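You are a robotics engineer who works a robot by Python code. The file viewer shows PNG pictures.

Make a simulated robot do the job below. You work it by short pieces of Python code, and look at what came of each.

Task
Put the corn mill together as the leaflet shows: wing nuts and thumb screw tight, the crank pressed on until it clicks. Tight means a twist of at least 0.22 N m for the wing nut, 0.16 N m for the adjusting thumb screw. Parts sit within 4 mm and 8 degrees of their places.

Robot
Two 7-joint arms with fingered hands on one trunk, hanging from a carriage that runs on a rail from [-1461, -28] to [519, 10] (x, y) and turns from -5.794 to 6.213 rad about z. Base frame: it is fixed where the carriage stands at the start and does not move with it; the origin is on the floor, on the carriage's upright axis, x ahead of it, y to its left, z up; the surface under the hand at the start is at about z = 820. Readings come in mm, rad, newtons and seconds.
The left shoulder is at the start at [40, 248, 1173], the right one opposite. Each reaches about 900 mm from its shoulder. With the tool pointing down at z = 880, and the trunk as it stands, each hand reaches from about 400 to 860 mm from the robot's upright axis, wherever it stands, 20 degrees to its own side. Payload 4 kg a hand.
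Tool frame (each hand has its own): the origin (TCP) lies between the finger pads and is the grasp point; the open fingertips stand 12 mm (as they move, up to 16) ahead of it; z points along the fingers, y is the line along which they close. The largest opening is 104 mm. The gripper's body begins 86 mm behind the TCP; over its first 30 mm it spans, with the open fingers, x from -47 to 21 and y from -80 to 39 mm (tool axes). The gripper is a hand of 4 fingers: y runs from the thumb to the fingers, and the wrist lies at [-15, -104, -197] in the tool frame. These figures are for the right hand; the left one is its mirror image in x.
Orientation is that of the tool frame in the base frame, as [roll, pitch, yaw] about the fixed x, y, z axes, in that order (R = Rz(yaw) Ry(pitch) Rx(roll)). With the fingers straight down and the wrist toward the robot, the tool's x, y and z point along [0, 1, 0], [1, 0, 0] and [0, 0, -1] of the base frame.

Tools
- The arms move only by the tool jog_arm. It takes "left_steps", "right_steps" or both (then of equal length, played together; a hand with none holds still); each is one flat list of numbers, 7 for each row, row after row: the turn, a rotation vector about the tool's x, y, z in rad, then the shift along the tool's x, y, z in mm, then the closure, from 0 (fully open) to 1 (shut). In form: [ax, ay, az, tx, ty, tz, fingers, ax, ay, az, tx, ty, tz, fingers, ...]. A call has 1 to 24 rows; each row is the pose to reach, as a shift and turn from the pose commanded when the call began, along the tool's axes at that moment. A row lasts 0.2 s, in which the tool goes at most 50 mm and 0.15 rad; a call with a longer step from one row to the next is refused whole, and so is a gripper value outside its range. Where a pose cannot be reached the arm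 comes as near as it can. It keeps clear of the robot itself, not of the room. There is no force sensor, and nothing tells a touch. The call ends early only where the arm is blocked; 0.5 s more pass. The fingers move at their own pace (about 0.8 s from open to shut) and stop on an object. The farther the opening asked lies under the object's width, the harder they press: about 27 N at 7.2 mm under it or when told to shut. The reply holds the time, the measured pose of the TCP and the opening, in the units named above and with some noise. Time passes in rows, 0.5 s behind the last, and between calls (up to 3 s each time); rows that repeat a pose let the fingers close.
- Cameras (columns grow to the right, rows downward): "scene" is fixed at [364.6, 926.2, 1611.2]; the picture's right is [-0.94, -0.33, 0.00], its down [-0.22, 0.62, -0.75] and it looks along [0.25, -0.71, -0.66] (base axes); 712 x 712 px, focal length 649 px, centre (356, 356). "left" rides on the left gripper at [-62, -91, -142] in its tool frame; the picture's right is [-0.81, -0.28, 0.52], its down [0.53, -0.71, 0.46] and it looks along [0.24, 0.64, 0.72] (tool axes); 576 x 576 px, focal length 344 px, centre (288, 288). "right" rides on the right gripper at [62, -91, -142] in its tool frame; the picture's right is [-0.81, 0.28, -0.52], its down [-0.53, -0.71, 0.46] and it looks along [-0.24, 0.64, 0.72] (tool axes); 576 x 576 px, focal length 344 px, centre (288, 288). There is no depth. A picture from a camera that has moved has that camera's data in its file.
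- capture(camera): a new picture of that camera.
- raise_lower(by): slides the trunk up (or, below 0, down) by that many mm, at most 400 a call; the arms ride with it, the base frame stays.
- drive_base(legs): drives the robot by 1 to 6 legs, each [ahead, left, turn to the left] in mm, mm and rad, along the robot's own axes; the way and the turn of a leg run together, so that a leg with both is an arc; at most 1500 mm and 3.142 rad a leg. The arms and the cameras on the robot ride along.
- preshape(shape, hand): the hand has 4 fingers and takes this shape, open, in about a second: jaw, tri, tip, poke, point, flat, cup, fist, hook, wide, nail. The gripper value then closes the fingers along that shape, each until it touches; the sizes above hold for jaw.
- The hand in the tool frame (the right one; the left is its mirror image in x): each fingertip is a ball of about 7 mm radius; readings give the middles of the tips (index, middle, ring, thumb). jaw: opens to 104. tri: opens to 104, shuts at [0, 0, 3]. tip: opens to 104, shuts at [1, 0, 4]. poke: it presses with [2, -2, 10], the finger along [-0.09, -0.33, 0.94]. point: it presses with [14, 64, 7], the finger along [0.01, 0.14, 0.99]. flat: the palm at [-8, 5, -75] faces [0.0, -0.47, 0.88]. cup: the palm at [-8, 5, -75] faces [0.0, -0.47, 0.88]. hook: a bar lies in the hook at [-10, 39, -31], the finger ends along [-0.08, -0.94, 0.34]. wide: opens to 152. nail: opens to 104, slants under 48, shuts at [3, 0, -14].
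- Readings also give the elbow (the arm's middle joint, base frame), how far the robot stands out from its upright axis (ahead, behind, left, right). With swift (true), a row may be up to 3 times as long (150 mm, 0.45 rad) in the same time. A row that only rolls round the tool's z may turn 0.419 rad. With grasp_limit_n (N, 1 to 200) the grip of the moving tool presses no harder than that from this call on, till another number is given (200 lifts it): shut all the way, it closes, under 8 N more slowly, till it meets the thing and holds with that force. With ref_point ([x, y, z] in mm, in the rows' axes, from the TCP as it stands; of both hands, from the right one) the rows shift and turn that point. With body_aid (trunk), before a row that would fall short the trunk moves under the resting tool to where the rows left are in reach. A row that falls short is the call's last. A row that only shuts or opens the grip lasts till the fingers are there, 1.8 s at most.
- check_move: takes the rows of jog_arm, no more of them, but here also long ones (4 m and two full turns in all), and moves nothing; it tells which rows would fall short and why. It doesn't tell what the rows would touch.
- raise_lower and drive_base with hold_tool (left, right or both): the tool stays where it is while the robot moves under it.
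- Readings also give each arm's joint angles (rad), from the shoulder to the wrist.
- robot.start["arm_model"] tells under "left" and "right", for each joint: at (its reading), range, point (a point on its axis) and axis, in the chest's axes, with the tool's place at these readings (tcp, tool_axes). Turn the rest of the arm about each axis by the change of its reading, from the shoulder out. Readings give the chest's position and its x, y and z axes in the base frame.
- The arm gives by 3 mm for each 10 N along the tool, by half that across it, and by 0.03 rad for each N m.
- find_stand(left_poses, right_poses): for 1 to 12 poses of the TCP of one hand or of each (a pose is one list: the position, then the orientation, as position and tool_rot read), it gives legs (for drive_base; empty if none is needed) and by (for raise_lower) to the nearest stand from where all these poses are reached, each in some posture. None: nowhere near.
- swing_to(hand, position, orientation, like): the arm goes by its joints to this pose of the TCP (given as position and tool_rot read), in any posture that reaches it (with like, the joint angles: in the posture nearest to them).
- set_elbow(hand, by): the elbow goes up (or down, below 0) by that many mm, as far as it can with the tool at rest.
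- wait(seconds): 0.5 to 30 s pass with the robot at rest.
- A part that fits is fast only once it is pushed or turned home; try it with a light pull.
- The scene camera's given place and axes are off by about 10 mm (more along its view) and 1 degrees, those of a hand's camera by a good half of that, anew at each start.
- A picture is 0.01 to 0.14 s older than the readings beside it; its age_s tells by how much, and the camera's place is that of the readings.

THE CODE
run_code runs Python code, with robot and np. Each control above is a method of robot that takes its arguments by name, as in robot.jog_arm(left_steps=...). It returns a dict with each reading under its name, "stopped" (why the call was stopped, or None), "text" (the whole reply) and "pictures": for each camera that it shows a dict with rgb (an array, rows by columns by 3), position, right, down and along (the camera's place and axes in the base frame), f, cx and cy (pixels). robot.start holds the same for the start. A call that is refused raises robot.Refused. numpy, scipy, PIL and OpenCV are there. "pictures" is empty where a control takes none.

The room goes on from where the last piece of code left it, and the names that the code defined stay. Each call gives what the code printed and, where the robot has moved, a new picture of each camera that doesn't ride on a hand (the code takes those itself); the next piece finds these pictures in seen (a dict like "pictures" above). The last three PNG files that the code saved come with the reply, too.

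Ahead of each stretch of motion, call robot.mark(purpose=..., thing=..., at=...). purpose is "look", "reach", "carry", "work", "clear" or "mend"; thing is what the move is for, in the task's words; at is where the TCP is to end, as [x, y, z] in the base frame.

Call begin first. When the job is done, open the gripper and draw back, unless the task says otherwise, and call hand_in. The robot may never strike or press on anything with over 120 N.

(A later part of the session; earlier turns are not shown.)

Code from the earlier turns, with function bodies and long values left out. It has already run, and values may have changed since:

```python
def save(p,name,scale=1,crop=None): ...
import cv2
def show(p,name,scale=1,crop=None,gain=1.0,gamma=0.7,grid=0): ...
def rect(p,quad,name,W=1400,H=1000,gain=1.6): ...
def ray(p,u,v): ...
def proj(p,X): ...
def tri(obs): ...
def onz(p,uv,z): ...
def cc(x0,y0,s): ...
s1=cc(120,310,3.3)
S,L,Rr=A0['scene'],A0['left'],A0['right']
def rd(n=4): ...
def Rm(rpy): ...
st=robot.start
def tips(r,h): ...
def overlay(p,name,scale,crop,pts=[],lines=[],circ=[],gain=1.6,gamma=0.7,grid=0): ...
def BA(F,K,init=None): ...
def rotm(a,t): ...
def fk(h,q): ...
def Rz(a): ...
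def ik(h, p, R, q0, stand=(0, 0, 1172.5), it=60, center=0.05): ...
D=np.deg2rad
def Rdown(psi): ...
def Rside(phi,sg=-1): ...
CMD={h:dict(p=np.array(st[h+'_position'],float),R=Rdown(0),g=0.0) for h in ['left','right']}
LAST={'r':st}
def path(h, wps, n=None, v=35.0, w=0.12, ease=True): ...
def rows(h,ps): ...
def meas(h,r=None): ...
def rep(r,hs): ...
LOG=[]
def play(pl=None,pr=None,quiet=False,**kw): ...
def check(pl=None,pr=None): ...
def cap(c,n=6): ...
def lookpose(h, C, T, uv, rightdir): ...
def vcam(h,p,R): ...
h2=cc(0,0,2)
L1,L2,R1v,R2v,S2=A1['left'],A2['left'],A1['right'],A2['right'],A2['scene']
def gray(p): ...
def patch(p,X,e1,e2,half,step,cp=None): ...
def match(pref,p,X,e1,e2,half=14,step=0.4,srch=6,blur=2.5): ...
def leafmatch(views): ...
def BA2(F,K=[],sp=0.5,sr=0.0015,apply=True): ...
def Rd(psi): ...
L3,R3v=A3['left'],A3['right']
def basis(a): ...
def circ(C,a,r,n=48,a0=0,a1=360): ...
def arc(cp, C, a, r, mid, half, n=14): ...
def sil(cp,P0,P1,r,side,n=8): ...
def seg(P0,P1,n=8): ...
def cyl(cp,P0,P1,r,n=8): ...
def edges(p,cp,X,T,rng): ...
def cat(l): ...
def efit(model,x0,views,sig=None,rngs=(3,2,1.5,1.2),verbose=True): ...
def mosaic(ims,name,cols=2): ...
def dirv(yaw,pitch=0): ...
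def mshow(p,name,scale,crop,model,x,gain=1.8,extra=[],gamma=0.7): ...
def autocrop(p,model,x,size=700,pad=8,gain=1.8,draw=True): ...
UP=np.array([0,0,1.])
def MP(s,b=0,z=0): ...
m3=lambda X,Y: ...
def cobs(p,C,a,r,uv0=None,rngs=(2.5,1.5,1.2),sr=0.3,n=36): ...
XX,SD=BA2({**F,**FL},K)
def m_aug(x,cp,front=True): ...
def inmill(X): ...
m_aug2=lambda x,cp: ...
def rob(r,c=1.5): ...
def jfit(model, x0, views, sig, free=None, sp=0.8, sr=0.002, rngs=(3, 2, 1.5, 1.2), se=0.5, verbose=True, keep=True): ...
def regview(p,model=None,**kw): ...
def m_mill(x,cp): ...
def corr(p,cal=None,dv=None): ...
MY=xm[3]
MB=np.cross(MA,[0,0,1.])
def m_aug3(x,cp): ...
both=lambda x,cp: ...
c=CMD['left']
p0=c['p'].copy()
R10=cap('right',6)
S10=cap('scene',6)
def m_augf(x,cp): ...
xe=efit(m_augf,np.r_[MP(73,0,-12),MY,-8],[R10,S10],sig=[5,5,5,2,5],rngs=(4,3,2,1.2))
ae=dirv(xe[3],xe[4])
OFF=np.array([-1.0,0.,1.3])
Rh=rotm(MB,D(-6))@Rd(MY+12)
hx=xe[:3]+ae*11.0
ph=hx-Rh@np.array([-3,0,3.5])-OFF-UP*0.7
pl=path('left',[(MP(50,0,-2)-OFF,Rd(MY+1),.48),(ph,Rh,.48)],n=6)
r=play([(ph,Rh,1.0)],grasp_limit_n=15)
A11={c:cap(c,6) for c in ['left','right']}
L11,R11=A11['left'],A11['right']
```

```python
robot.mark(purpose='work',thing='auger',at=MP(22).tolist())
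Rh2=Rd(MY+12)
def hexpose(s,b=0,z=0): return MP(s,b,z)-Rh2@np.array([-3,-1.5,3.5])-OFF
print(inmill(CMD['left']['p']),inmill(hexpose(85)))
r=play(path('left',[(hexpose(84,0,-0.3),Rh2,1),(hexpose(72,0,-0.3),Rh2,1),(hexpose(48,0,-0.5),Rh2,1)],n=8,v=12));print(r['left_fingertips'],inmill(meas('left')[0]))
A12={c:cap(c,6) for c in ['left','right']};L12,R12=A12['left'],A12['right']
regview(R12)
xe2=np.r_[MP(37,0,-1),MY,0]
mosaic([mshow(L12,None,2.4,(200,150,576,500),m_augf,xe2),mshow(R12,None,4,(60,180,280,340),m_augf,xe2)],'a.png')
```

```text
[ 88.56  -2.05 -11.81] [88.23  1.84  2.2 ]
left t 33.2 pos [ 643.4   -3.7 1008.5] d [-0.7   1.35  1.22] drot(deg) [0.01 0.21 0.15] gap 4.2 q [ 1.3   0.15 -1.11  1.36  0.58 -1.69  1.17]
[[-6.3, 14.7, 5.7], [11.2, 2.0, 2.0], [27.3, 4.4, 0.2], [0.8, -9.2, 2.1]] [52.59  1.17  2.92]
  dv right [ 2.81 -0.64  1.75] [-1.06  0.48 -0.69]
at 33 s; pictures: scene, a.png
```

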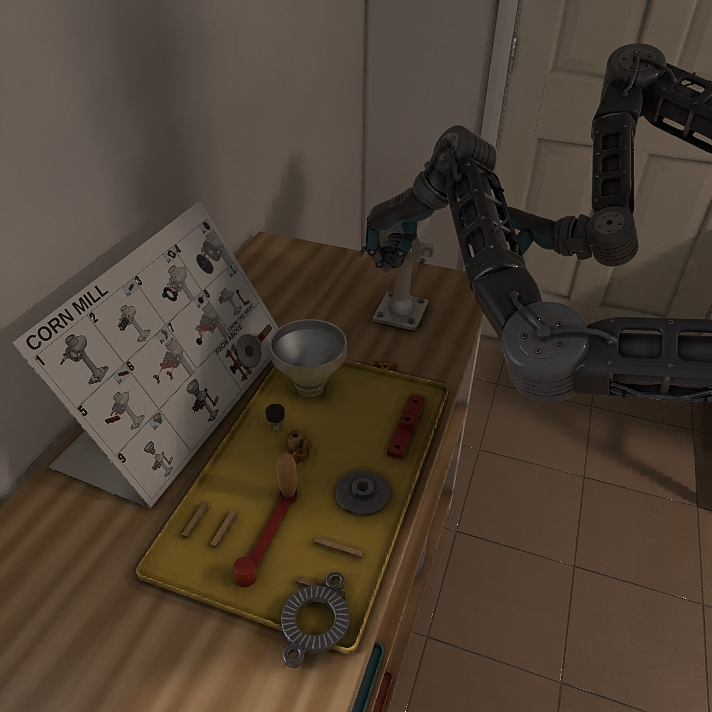

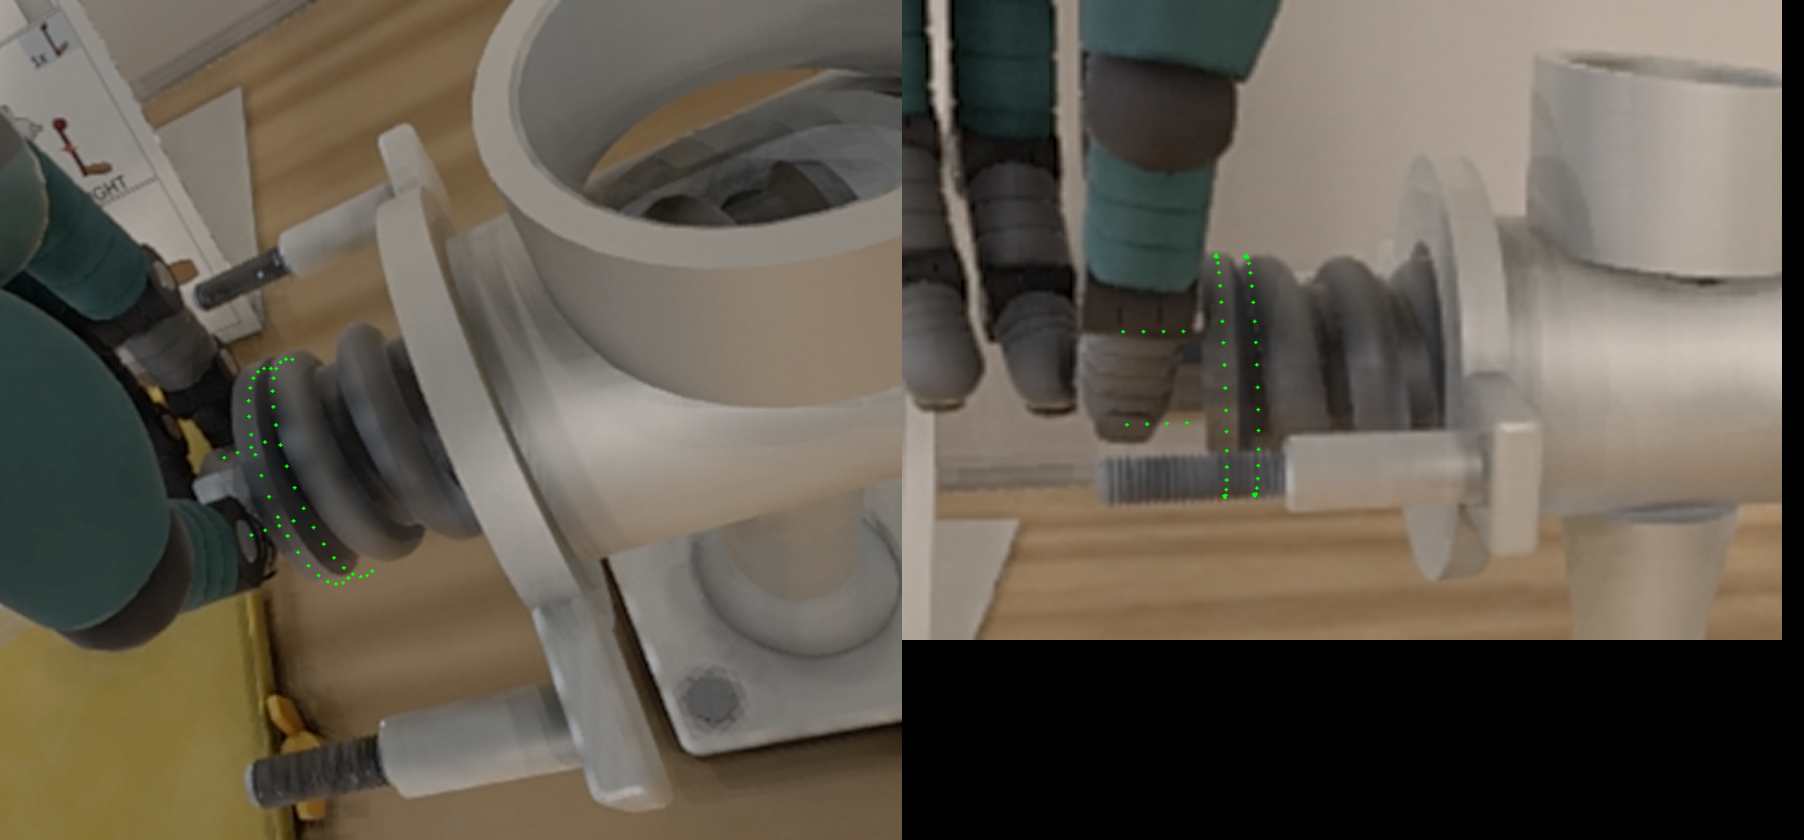

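```python
def collar(p,s0):
    f=lambda x,cp:[arc(cp,MP(x[0],0,x[1]),dirv(MY,x[2]),22.7,0,80,20),arc(cp,MP(x[0]-5.2,0,x[1]),dirv(MY,x[2]),22.7,0,80,20)]
    return efit(f,[s0,-1,0],[p],sig=[5,2,2],rngs=(3,2,1.2),verbose=False)
print(collar(R12,40))
r=play(path('left',[(hexpose(41,0,-0.5),Rh2,1)],n=2));print(r['left_fingertips'],inmill(meas('left')[0]))
R13=cap('right',6);regview(R13);L13=cap('left',4)
print(collar(R13,33.5))
xe2=np.r_[MP(33,0,-1),MY,0]
mosaic([mshow(L13,None,2.4,(200,150,576,500),None,xe2),mshow(R13,None,4,(60,180,280,340),m_augf,xe2)],'a.png')
```

```text
[40.04 -0.02 -0.62]
left t 33.8 pos [ 643.4  -10.9 1007.7] d [-0.83  1.15  0.42] drot(deg) [0.04 0.1  0.04] gap 4.6 q [ 1.31  0.13 -1.11  1.34  0.57 -1.69  1.17]
[[-6.3, 14.7, 5.7], [10.9, 2.4, 3.0], [27.3, 4.4, 0.2], [0.8, -9.2, 2.1]] [45.39  1.04  2.12]
  dv right [ 1.7  -1.83  1.57] [-0.65  0.23 -0.91]
[32.16 -1.41  0.02]
at 34 s; pictures: scene, a.png
```

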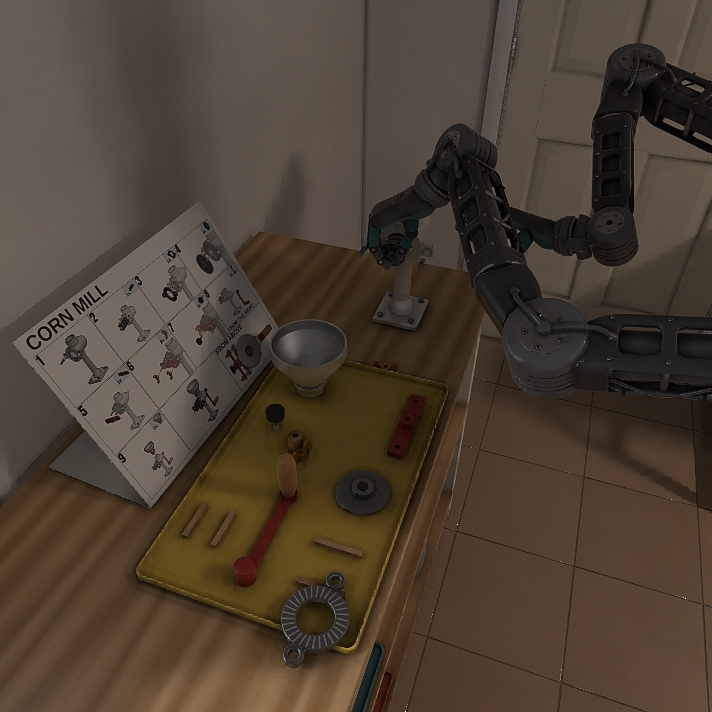

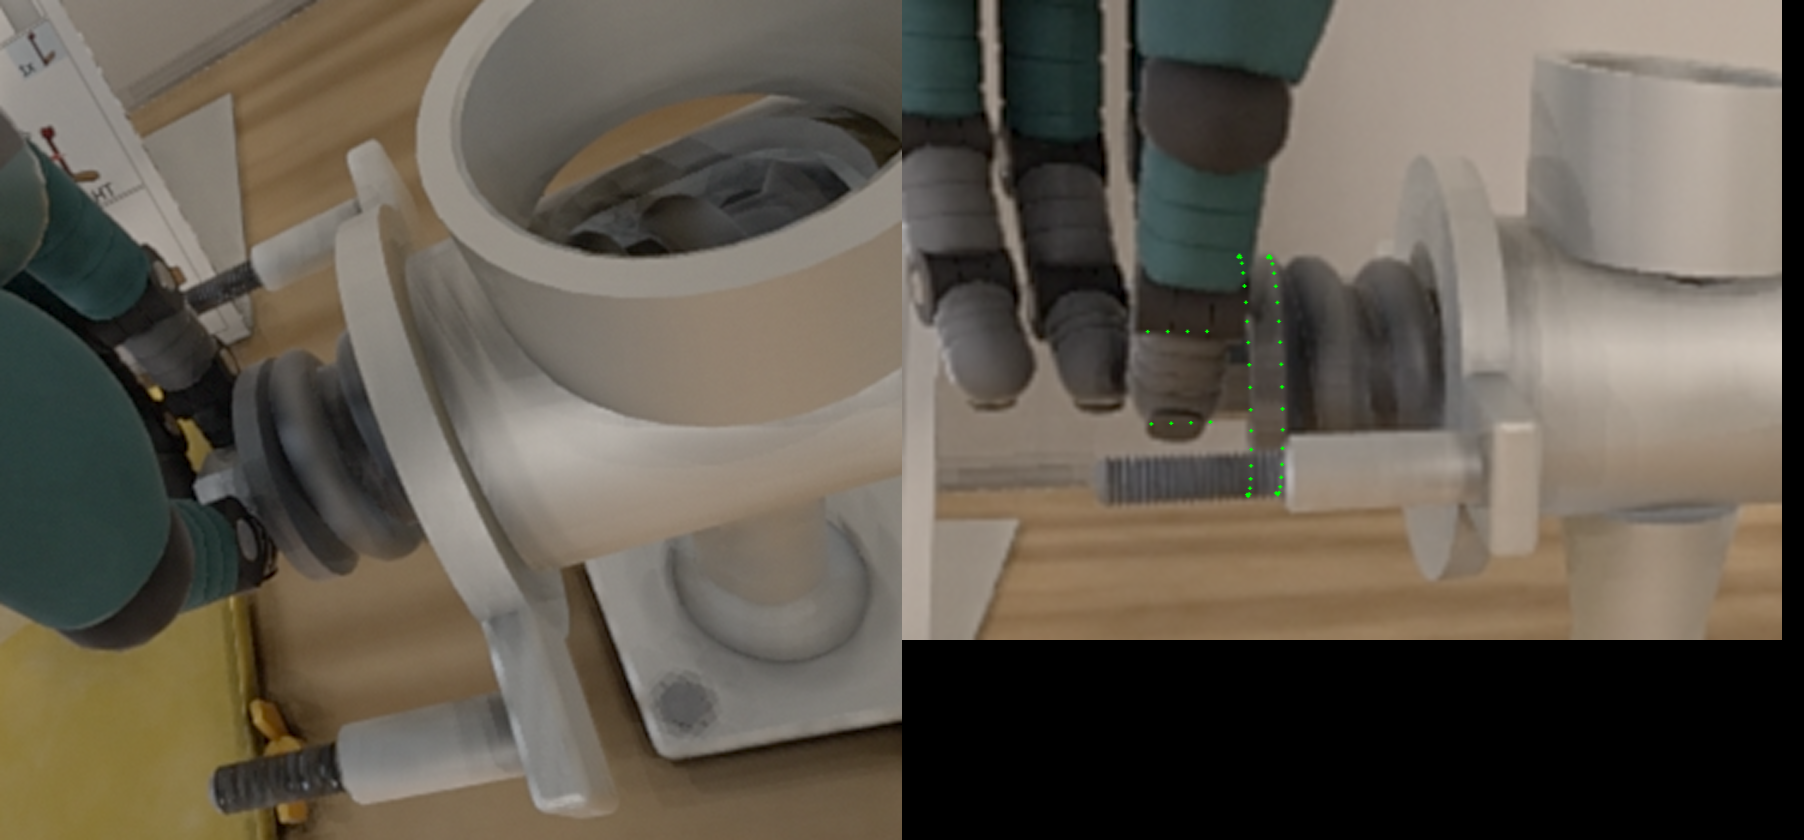

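```python
r=play(path('left',[(hexpose(19,0,-0.8),Rh2,1)],n=5));print(r['left_fingertips'],inmill(meas('left')[0]))
R14=cap('right',6);regview(R14);L14=cap('left',4)
print(collar(R14,10.5))
xe2=np.r_[MP(10.3,0,-1),MY,0]
mosaic([mshow(L14,None,2.4,(200,150,576,500),None,xe2),mshow(R14,None,4,(100,180,320,340),m_augf,xe2)],'a.png')
```

```text
left t 35.3 pos [ 644.9  -33.  1007.4] d [0.28 1.04 0.42] drot(deg) [-0.02  0.09  0.04] gap 5.2 q [ 1.33  0.07 -1.14  1.28  0.58 -1.68  1.19]
[[-8.3, 13.2, 3.6], [10.9, 2.4, 3.0], [27.3, 4.4, 0.2], [0.0, -11.1, 2.6]] [23.27  2.14  1.82]
  dv right [ 2.57 -0.91  2.04] [-0.99  0.51 -0.73]
[ 9.64 -1.22  1.33]
at 35 s; pictures: scene, a.png
```

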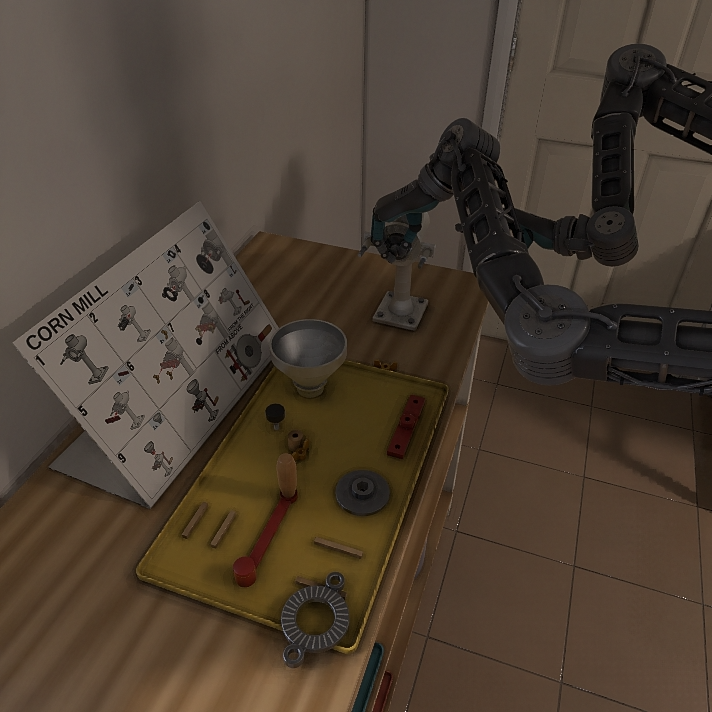

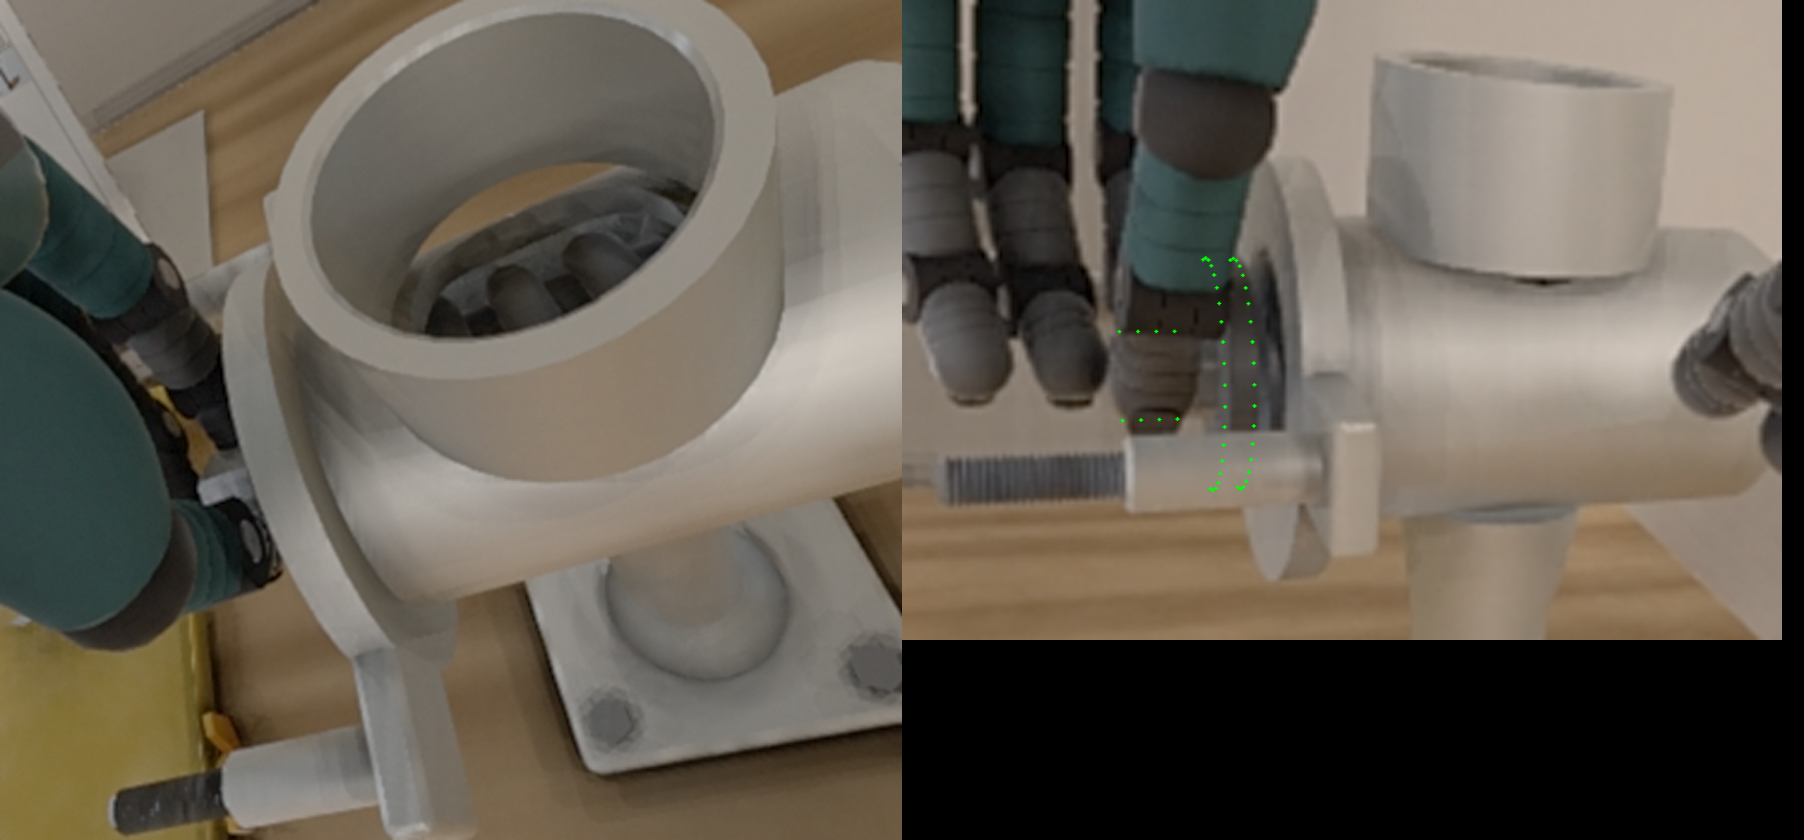

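```python
r=play(path('left',[(hexpose(14,0,-0.8),Rh2,1)],n=2));print(r['left_fingertips'],inmill(meas('left')[0]))
R15=cap('right',8);regview(R15);L15=cap('left',4)
print(collar(R15,9),collar(R15,6))
mosaic([mshow(R14,None,7,(140,220,240,330),None,None),mshow(R15,None,7,(140,220,240,330),None,None)],'a.png')
```

```text
left t 35.9 pos [ 643.7  -34.8 1008.2] d [-1.02  4.24  1.22] drot(deg) [0.19 0.2  0.21] gap 5.1 q [ 1.33  0.06 -1.14  1.27  0.58 -1.68  1.19]
[[-8.3, 13.2, 3.6], [10.7, 0.4, 0.7], [27.3, 4.4, 0.2], [0.0, -11.1, 2.6]] [21.49  0.91  2.62]
  dv right [ 1.92 -0.6   0.93] [-1.49  0.4  -0.25]
[ 8.35 -1.26  1.  ] [ 4.72  1.51 -0.55]
at 36 s; pictures: scene, a.png
```

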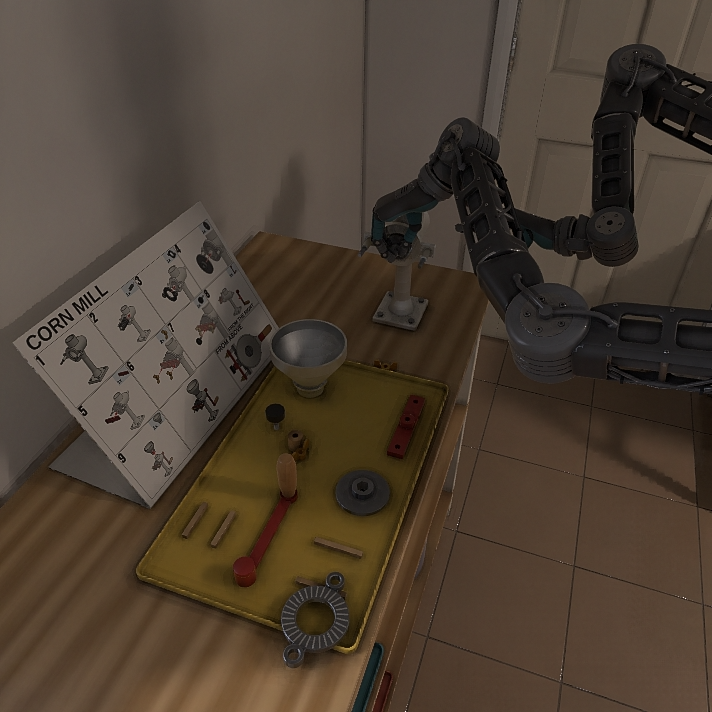

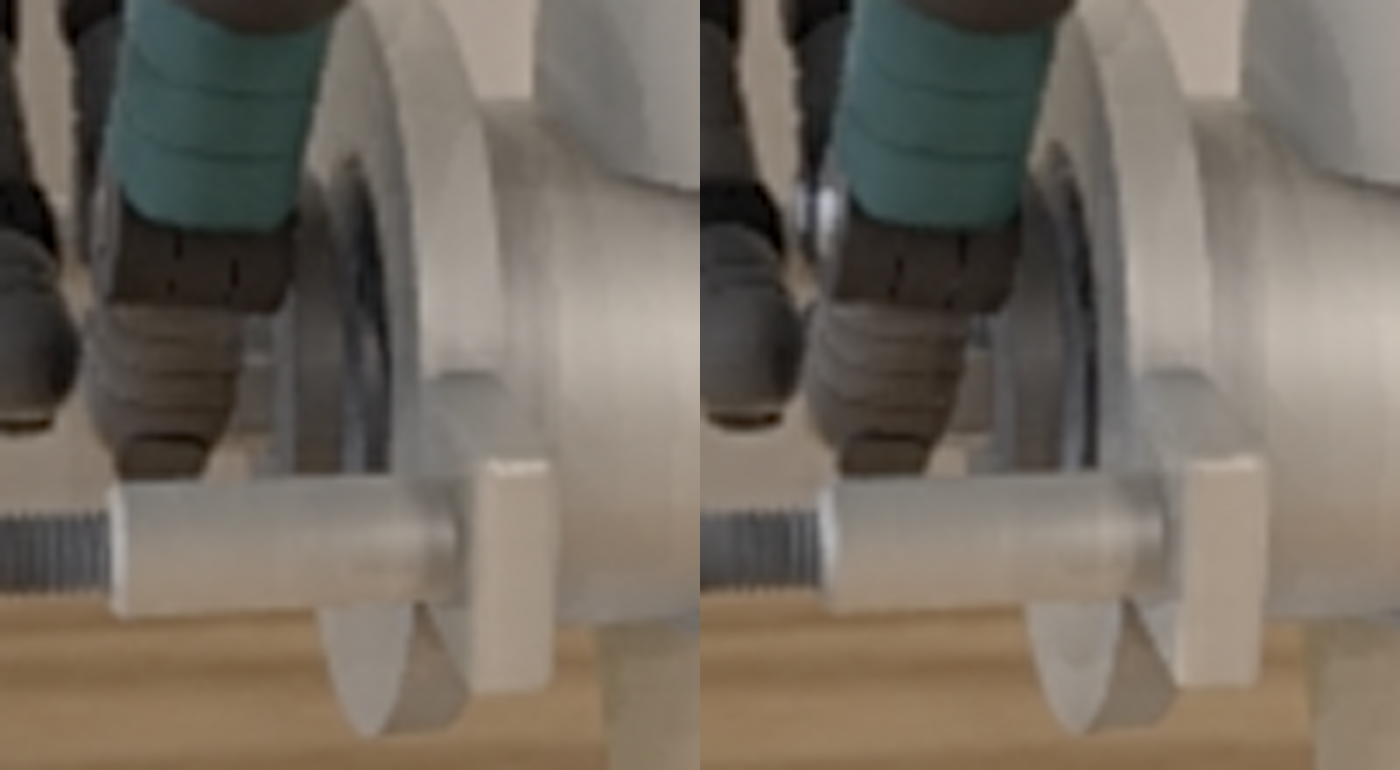

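```python
def frame(yaw,rx,ry): return Rz(D(yaw))@rotm(np.array([1.,0,0]),D(rx))@rotm(np.array([0,1.,0]),D(ry))
def m_ringR(C,R,d,cp,back=True):
    # C: centre of the toothed face; R columns: across, ear line, normal
    ro,ri,re,rh,t,he,hs=d;n=R[:,2];u=R[:,1]
    out=[circ(C,n,ro,48),circ(C,n,ri,36)]
    if back: out+=[arc(cp,C-n*t,n,ro,0,60,16)]
    for s in (-1,1): out+=[circ(C+s*hs*u+n*he,n,re,20),circ(C+s*hs*u+n*he,n,rh,20)]
    return out
def m_ring(x,cp): return m_ringR(x[:3],frame(*x[3:6]),x[6:],cp)
e2,e=tri([(corr(S),s1(573,1134)),(corr(L1),h2(614,1028))]);e1=XX['ear1'];print(e1,e2,e,np.linalg.norm(e2-e1))
u=(e2-e1)/np.linalg.norm(e2-e1)
xr=np.r_[(e1+e2)/2,np.rad2deg(np.arctan2(-u[0],u[1])),np.rad2deg(np.arcsin(u[2])),0,42,24,11,6.8,8,0,54]
xr=efit(m_ring,xr,[S,L1],sig=[10]*6+[2]*7,rngs=(3,2,1.5,1.2))
mosaic([autocrop(p,m_ring,xr,size=800) for p in (S,L1)]+[autocrop(p,m_ring,xr,size=800,draw=False) for p in (S,L1)],'a.png',4)
```

```text
[542.65 505.08 843.98] [552.12 613.28 846.62] [array([-0.3, -0.1]), array([0.1, 0.3])] 108.64053380504173
fit [547.32 559.71 841.48  -5.05   1.86  -0.39  42.33  24.04  12.15   6.5
  -0.69   2.7   54.01] 
 sd [0.04 0.04 0.13 0.06 0.12 0.33 0.06 0.06 0.06 0.05 0.41 0.18 0.06] med 0.2029442430982787
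at 36 s; pictures: none, as the robot has not moved
```

```python
mosaic([autocrop(p,m_ring,xr,size=700) for p in (S,L1)]+[autocrop(p,m_ring,xr,size=700,draw=False) for p in (S,L1)],'b.png',2)
```

```text
at 36 s; pictures: b.png
```

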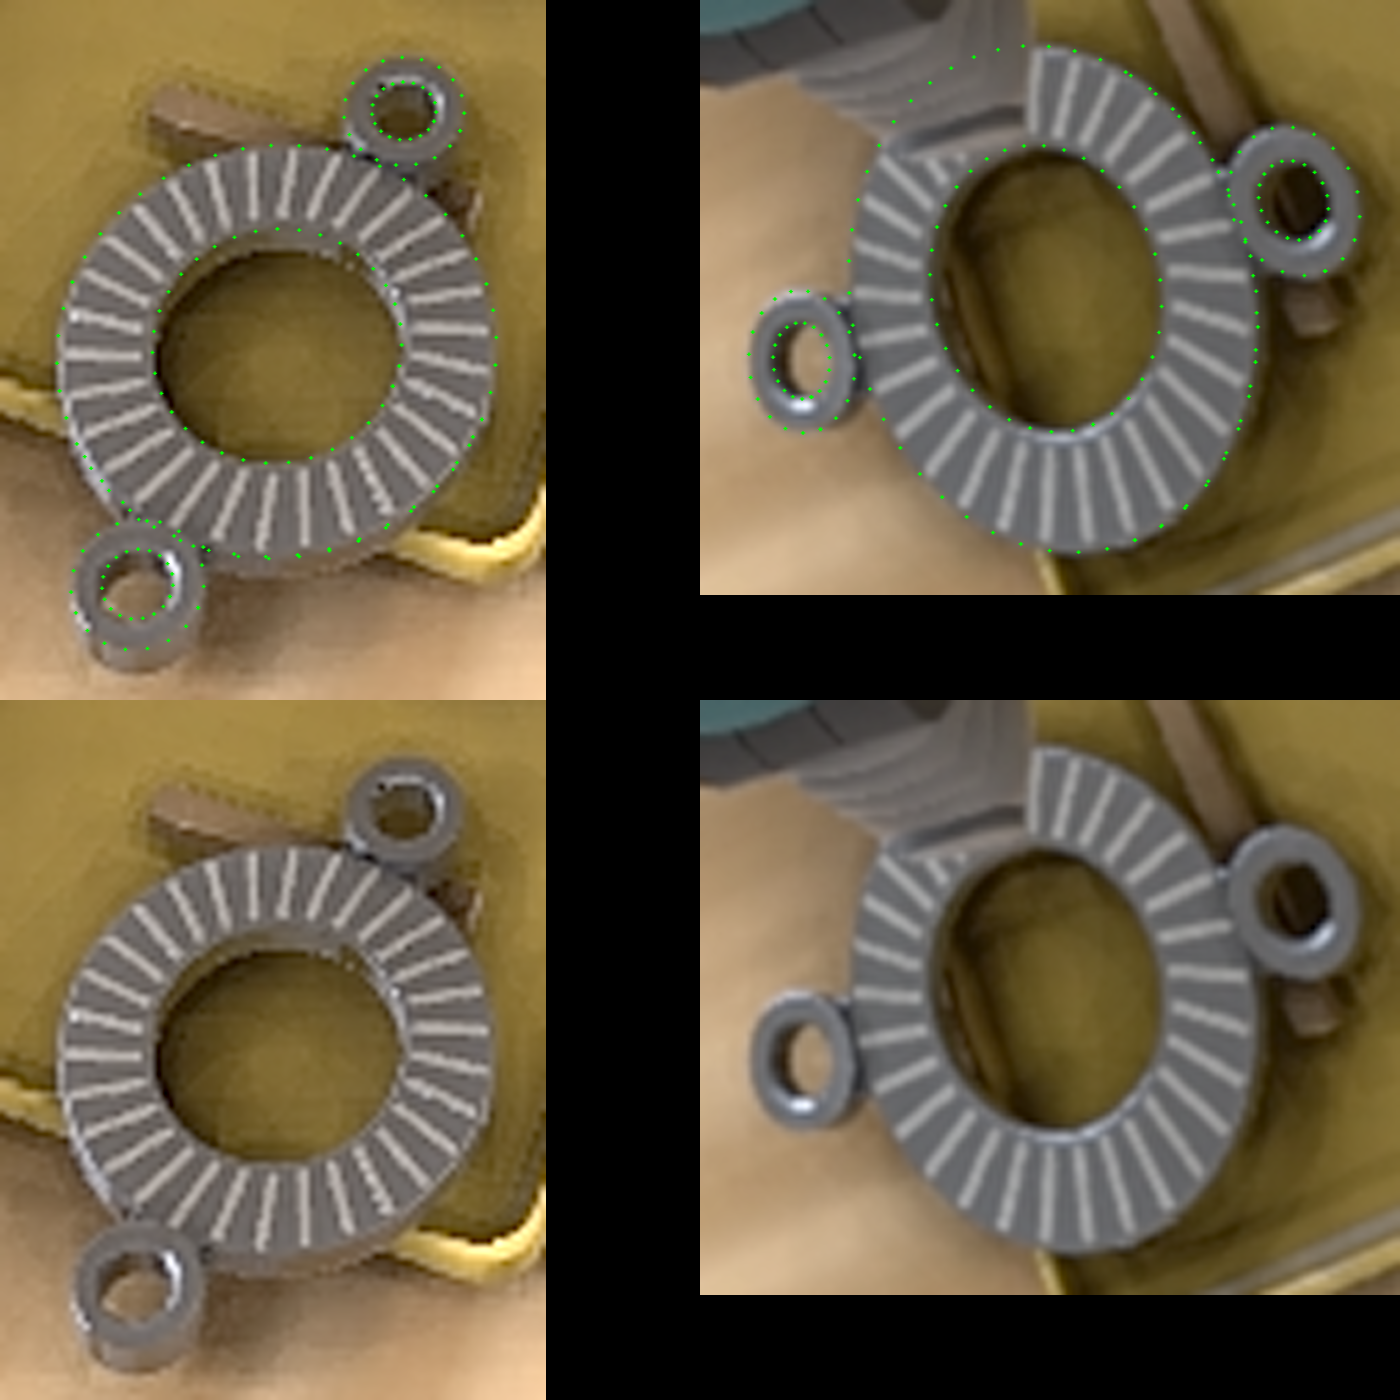

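```python
def ortho(p,z,x0,x1,y0,y1,res=0.25,gain=1.7,grid=10):
    # picture rectified to the plane at z: up is +x, left is +y
    xs=np.arange(x1,x0,-res);ys=np.arange(y1,y0,-res);Y,X=np.meshgrid(ys,xs)
    uv=proj(corr(p),np.stack([X,Y,np.full_like(X,z)],-1))-.5
    a=cv2.remap(p['rgbf'],uv[...,0].astype(np.float32),uv[...,1].astype(np.float32),cv2.INTER_CUBIC)
    a=(np.clip(a*gain/255,0,1)**0.7*255).astype(np.uint8).copy()
    for x in range(int(np.ceil(x0/grid)*grid),int(x1),grid):
        cv2.putText(a,str(x),(0,int((x1-x)/res)+4),0,0.35,(0,255,255),1)
        for y in range(int(np.ceil(y0/grid)*grid),int(y1),grid): cv2.circle(a,(int((y1-y)/res),int((x1-x)/res)),1,(0,255,255),-1)
    for y in range(int(np.ceil(y0/grid)*grid),int(y1),grid): cv2.putText(a,str(y),(int((y1-y)/res)-10,10),0,0.35,(0,255,255),1)
    return a
mosaic([ortho(p,833,470,620,480,640,0.22) for p in (S,L1)],'a.png')
def tipshow(p,r,h='left',crop=(230,230,400,520),s=3):
    cp=corr(p);T=tips(r,h)
    ex=[circ(t,t-cp['position'],7,30) for t in T]
    return mshow(p,None,s,crop,None,None,2.2,extra=ex)
mosaic([tipshow(L,st),tipshow(L2,LOG[1][1]),tipshow(L3,LOG[2][1])],'b.png',3)
```

```text
at 36 s; pictures: a.png, b.png
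```

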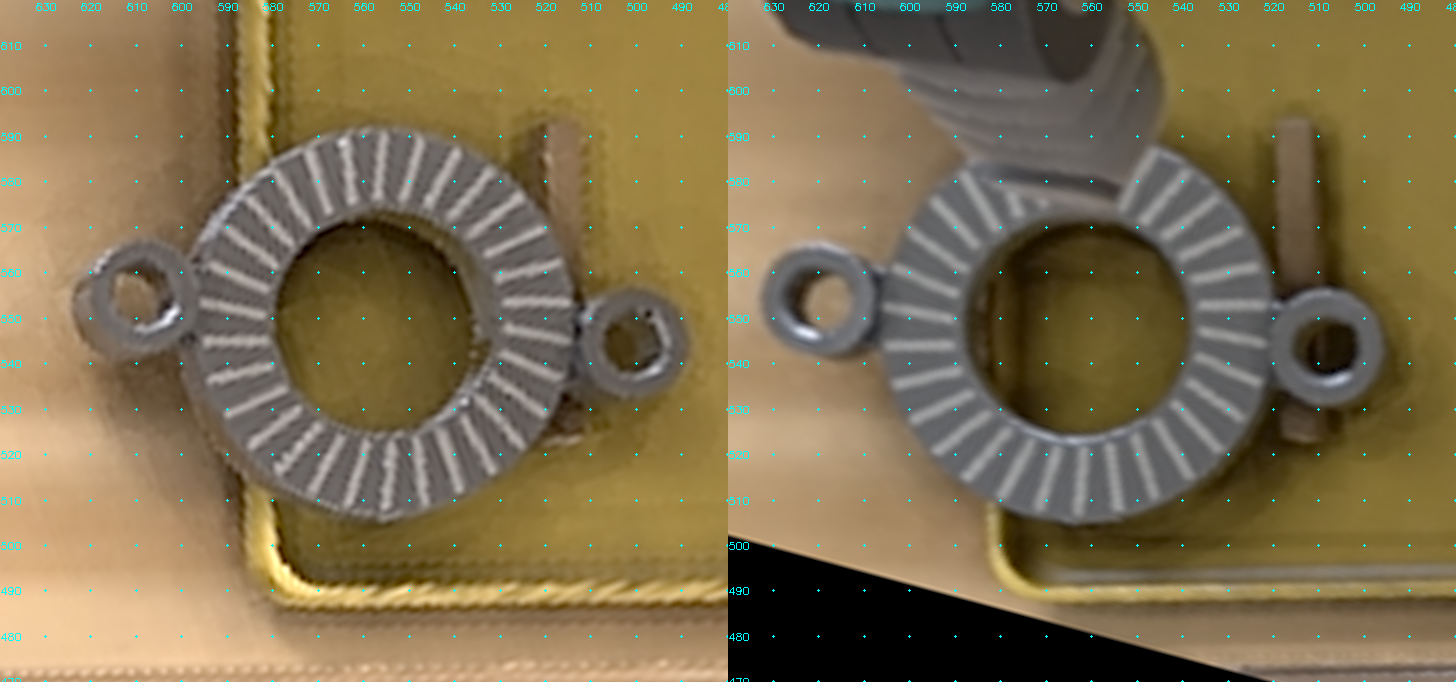

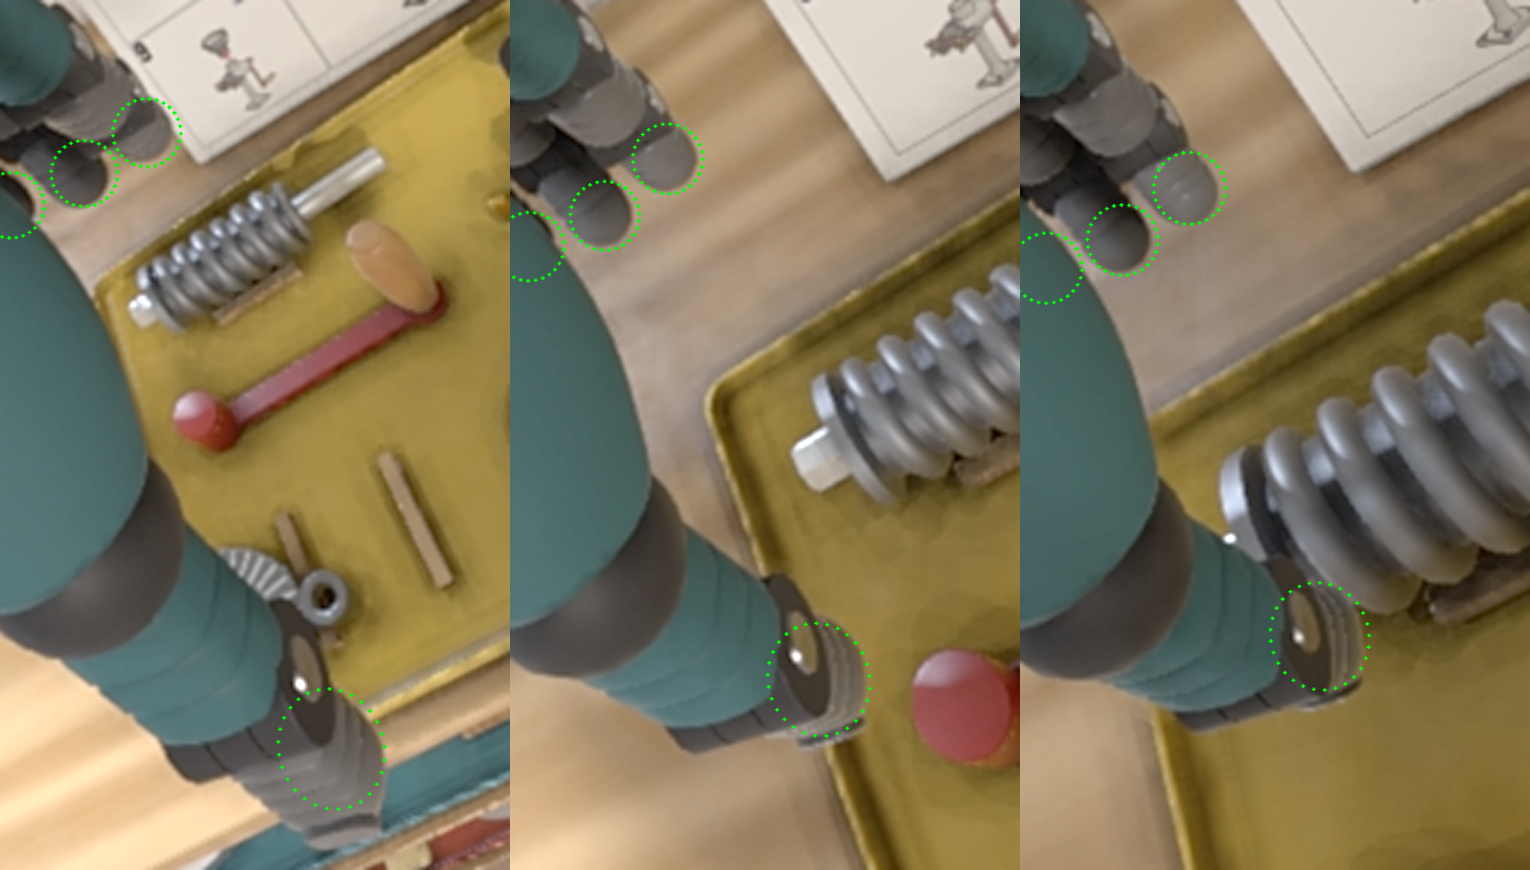

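```python
robot.mark(purpose='clear',thing='auger',at=MP(115,0,20).tolist())
pl=[(hexpose(17.5,0,-0.8),Rh2,0.85),(hexpose(18,0,-0.8),Rh2,0.68),(hexpose(18.5,0,-0.8),Rh2,0.62),(hexpose(22,0,0),Rh2,0.62)]
c0=dict(CMD['left']);CMD['left']=dict(p=pl[-1][0],R=Rh2,g=.62)
pl+=path('left',[(MP(70,0,8),Rd(8),.6),(MP(118,-4,18),Rd(3),.3)],n=4);CMD['left']=c0
r=play(pl,grasp_limit_n=200)
r=robot.preshape(shape='tri',hand='left');LAST['r']=r;CMD['left']['g']=0;print(r['left_fingertips'],r['left_finger_gap'])
A16={c:cap(c,8) for c in ['left','right','scene']};L16,R16,S16=A16['left'],A16['right'],A16['scene']
regview(R16);regview(L16)
print(collar(R16,8.5))
mosaic([mshow(L16,None,3,(330,80,576,380),None,None),mshow(R16,None,7,(120,210,230,330),None,None)],'a.png')
```

```text
left t 38.8 pos [ 635.5   61.3 1024.7] d [-1.55 -0.31  1.12] drot(deg) [-0.1  -0.27 -0.24] gap 73.5 q [ 1.28  0.38 -1.05  1.56  0.7  -1.62  0.98]
[[-8.8, 57.5, 3.6], [8.8, 58.4, 3.5], [24.9, -6.9, -53.6], [1.1, -59.2, 2.0]] 98.3
  dv right [ 0.95 -0.2   2.18] [-1.15 -0.23 -0.47]
  dv left [-0.44 -1.53 -2.88] [ 0.21  1.17 -0.78]
[ 7.84 -1.62 -0.23]
at 40 s; pictures: scene, a.png
```

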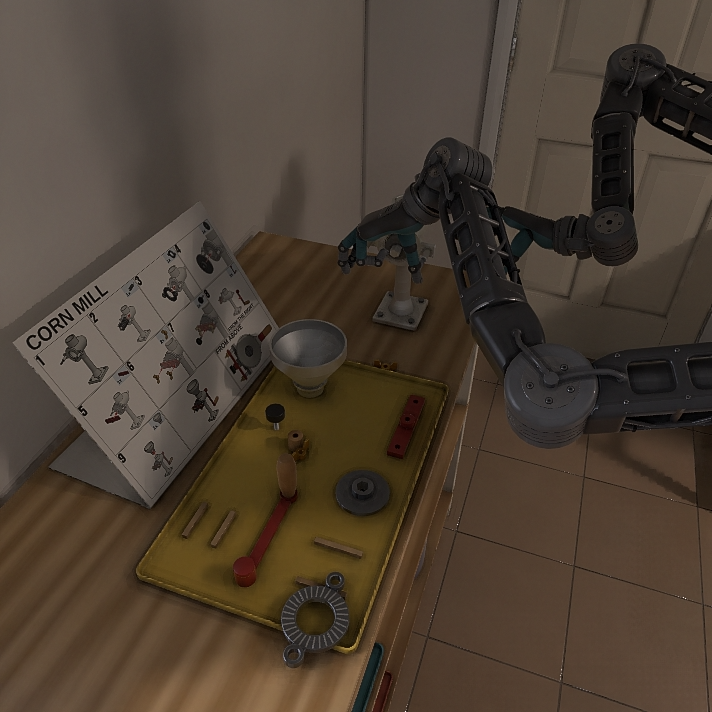

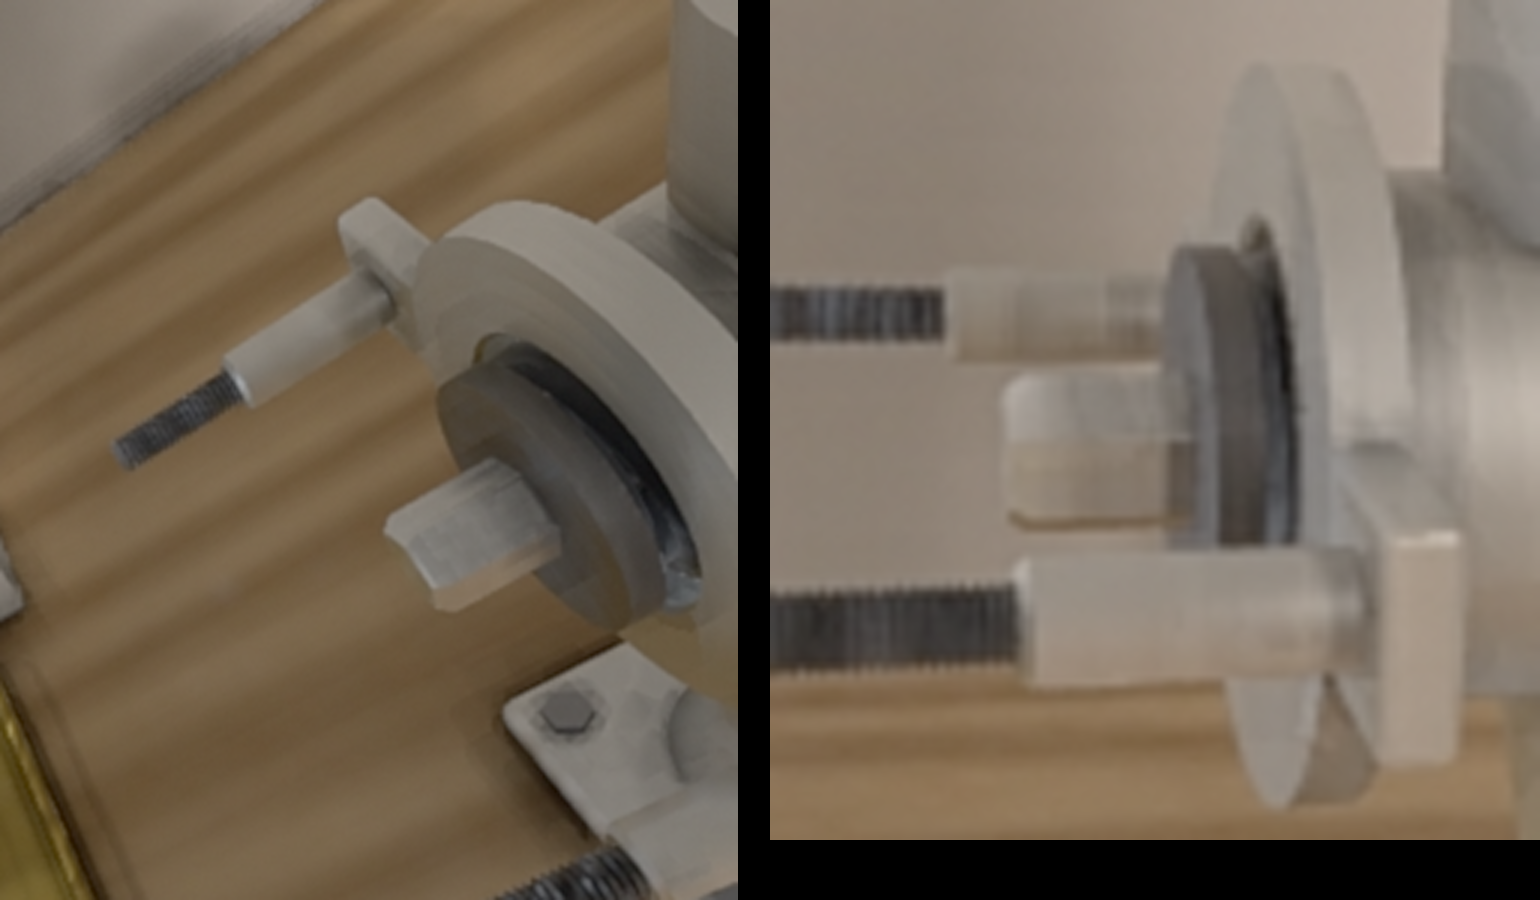

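```python
Fr=frame(*xr[3:6]);Rr_=Fr@Rd(0)
pgr=xr[:3]-Fr[:,2]*4.0-Rr_@np.array([0,0,3.3])
robot.mark(purpose='reach',thing='ring (fixed grinding plate)',at=pgr.tolist())
r=play(path('left',[([585,330,985],Rd(-2),0.02),(pgr+[0,-3,48],Rr_,0.05)],v=45));print(r['left_fingertips'])
L17=cap('left',8)
mshow(L17,'a.png',3,(200,200,576,576),m_ring,xr);
```

```text
left t 43.7 pos [548.  556.7 890.4] d [ 0.68 -0.04  1.62] drot(deg) [-0.04 -0.16  0.3 ] gap 94.9 q [ 0.65  1.45 -0.8   1.55  1.45 -0.77 -0.01]
[[-8.8, 56.9, 2.4], [8.4, 56.7, 3.3], [25.3, -6.3, -55.7], [0.0, -57.1, 2.6]]
at 44 s; pictures: scene, a.png
```

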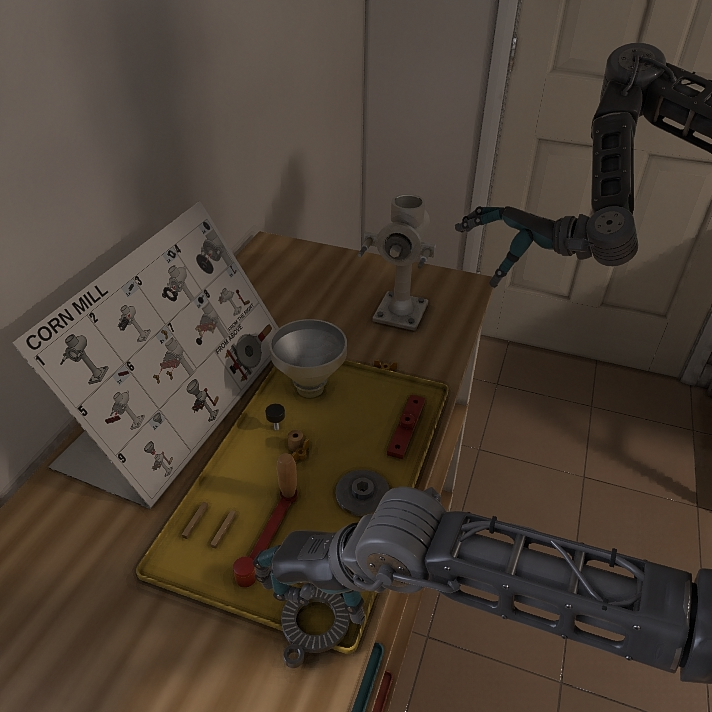

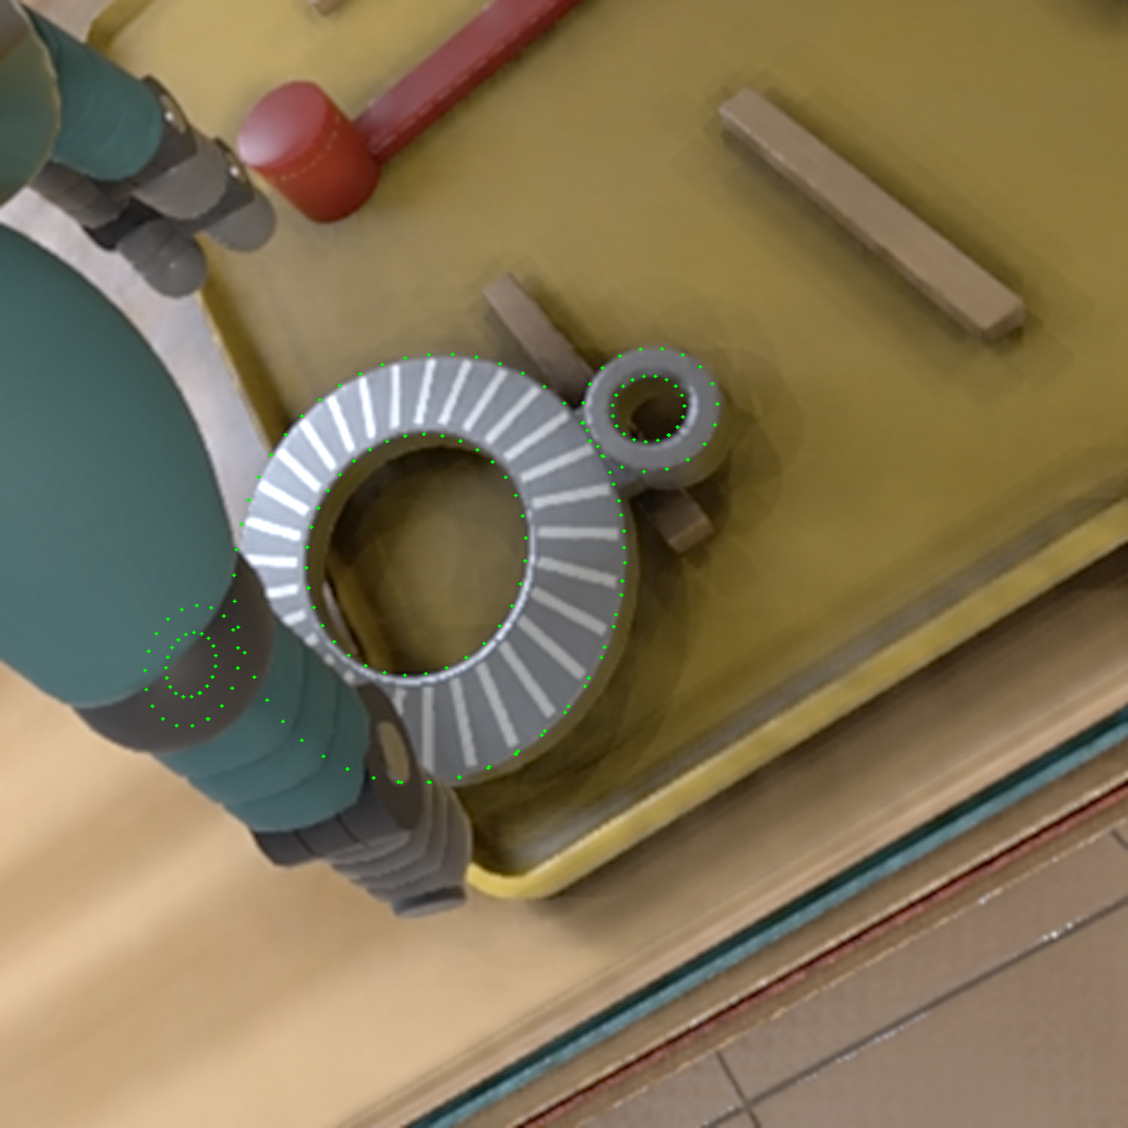

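```python
x0=xr.copy();x0[10]=8
xr=jfit(m_ring,x0,[S,L1,L17],[3]*6+[1]*4+[2,1,.3],rngs=(3,2,1.2))
mosaic([autocrop(p,m_ring,xr,size=700) for p in (S,L17)],'a.png')
print(np.mean([meas('left',b)[0]-a['left']['p'] for a,b in LOG[:9]],0))
```

```text
dv left [ 0.14 -0.07 -0.83] [ 0.24 -0.68 -0.5 ]
  dv left [ 0.43 -0.64 -0.42] [-0.56  0.27  0.63]
fit [547.18 560.01 842.2   -5.01   1.93  -0.05  42.05  24.21  12.11   6.54
   8.23   2.69  54.  ] 
 sd [0.19 0.36 0.76 0.09 0.16 0.26 0.09 0.06 0.06 0.05 0.28 0.17 0.1 ]
[-0.71  0.08  1.05]
at 44 s; pictures: a.png
```

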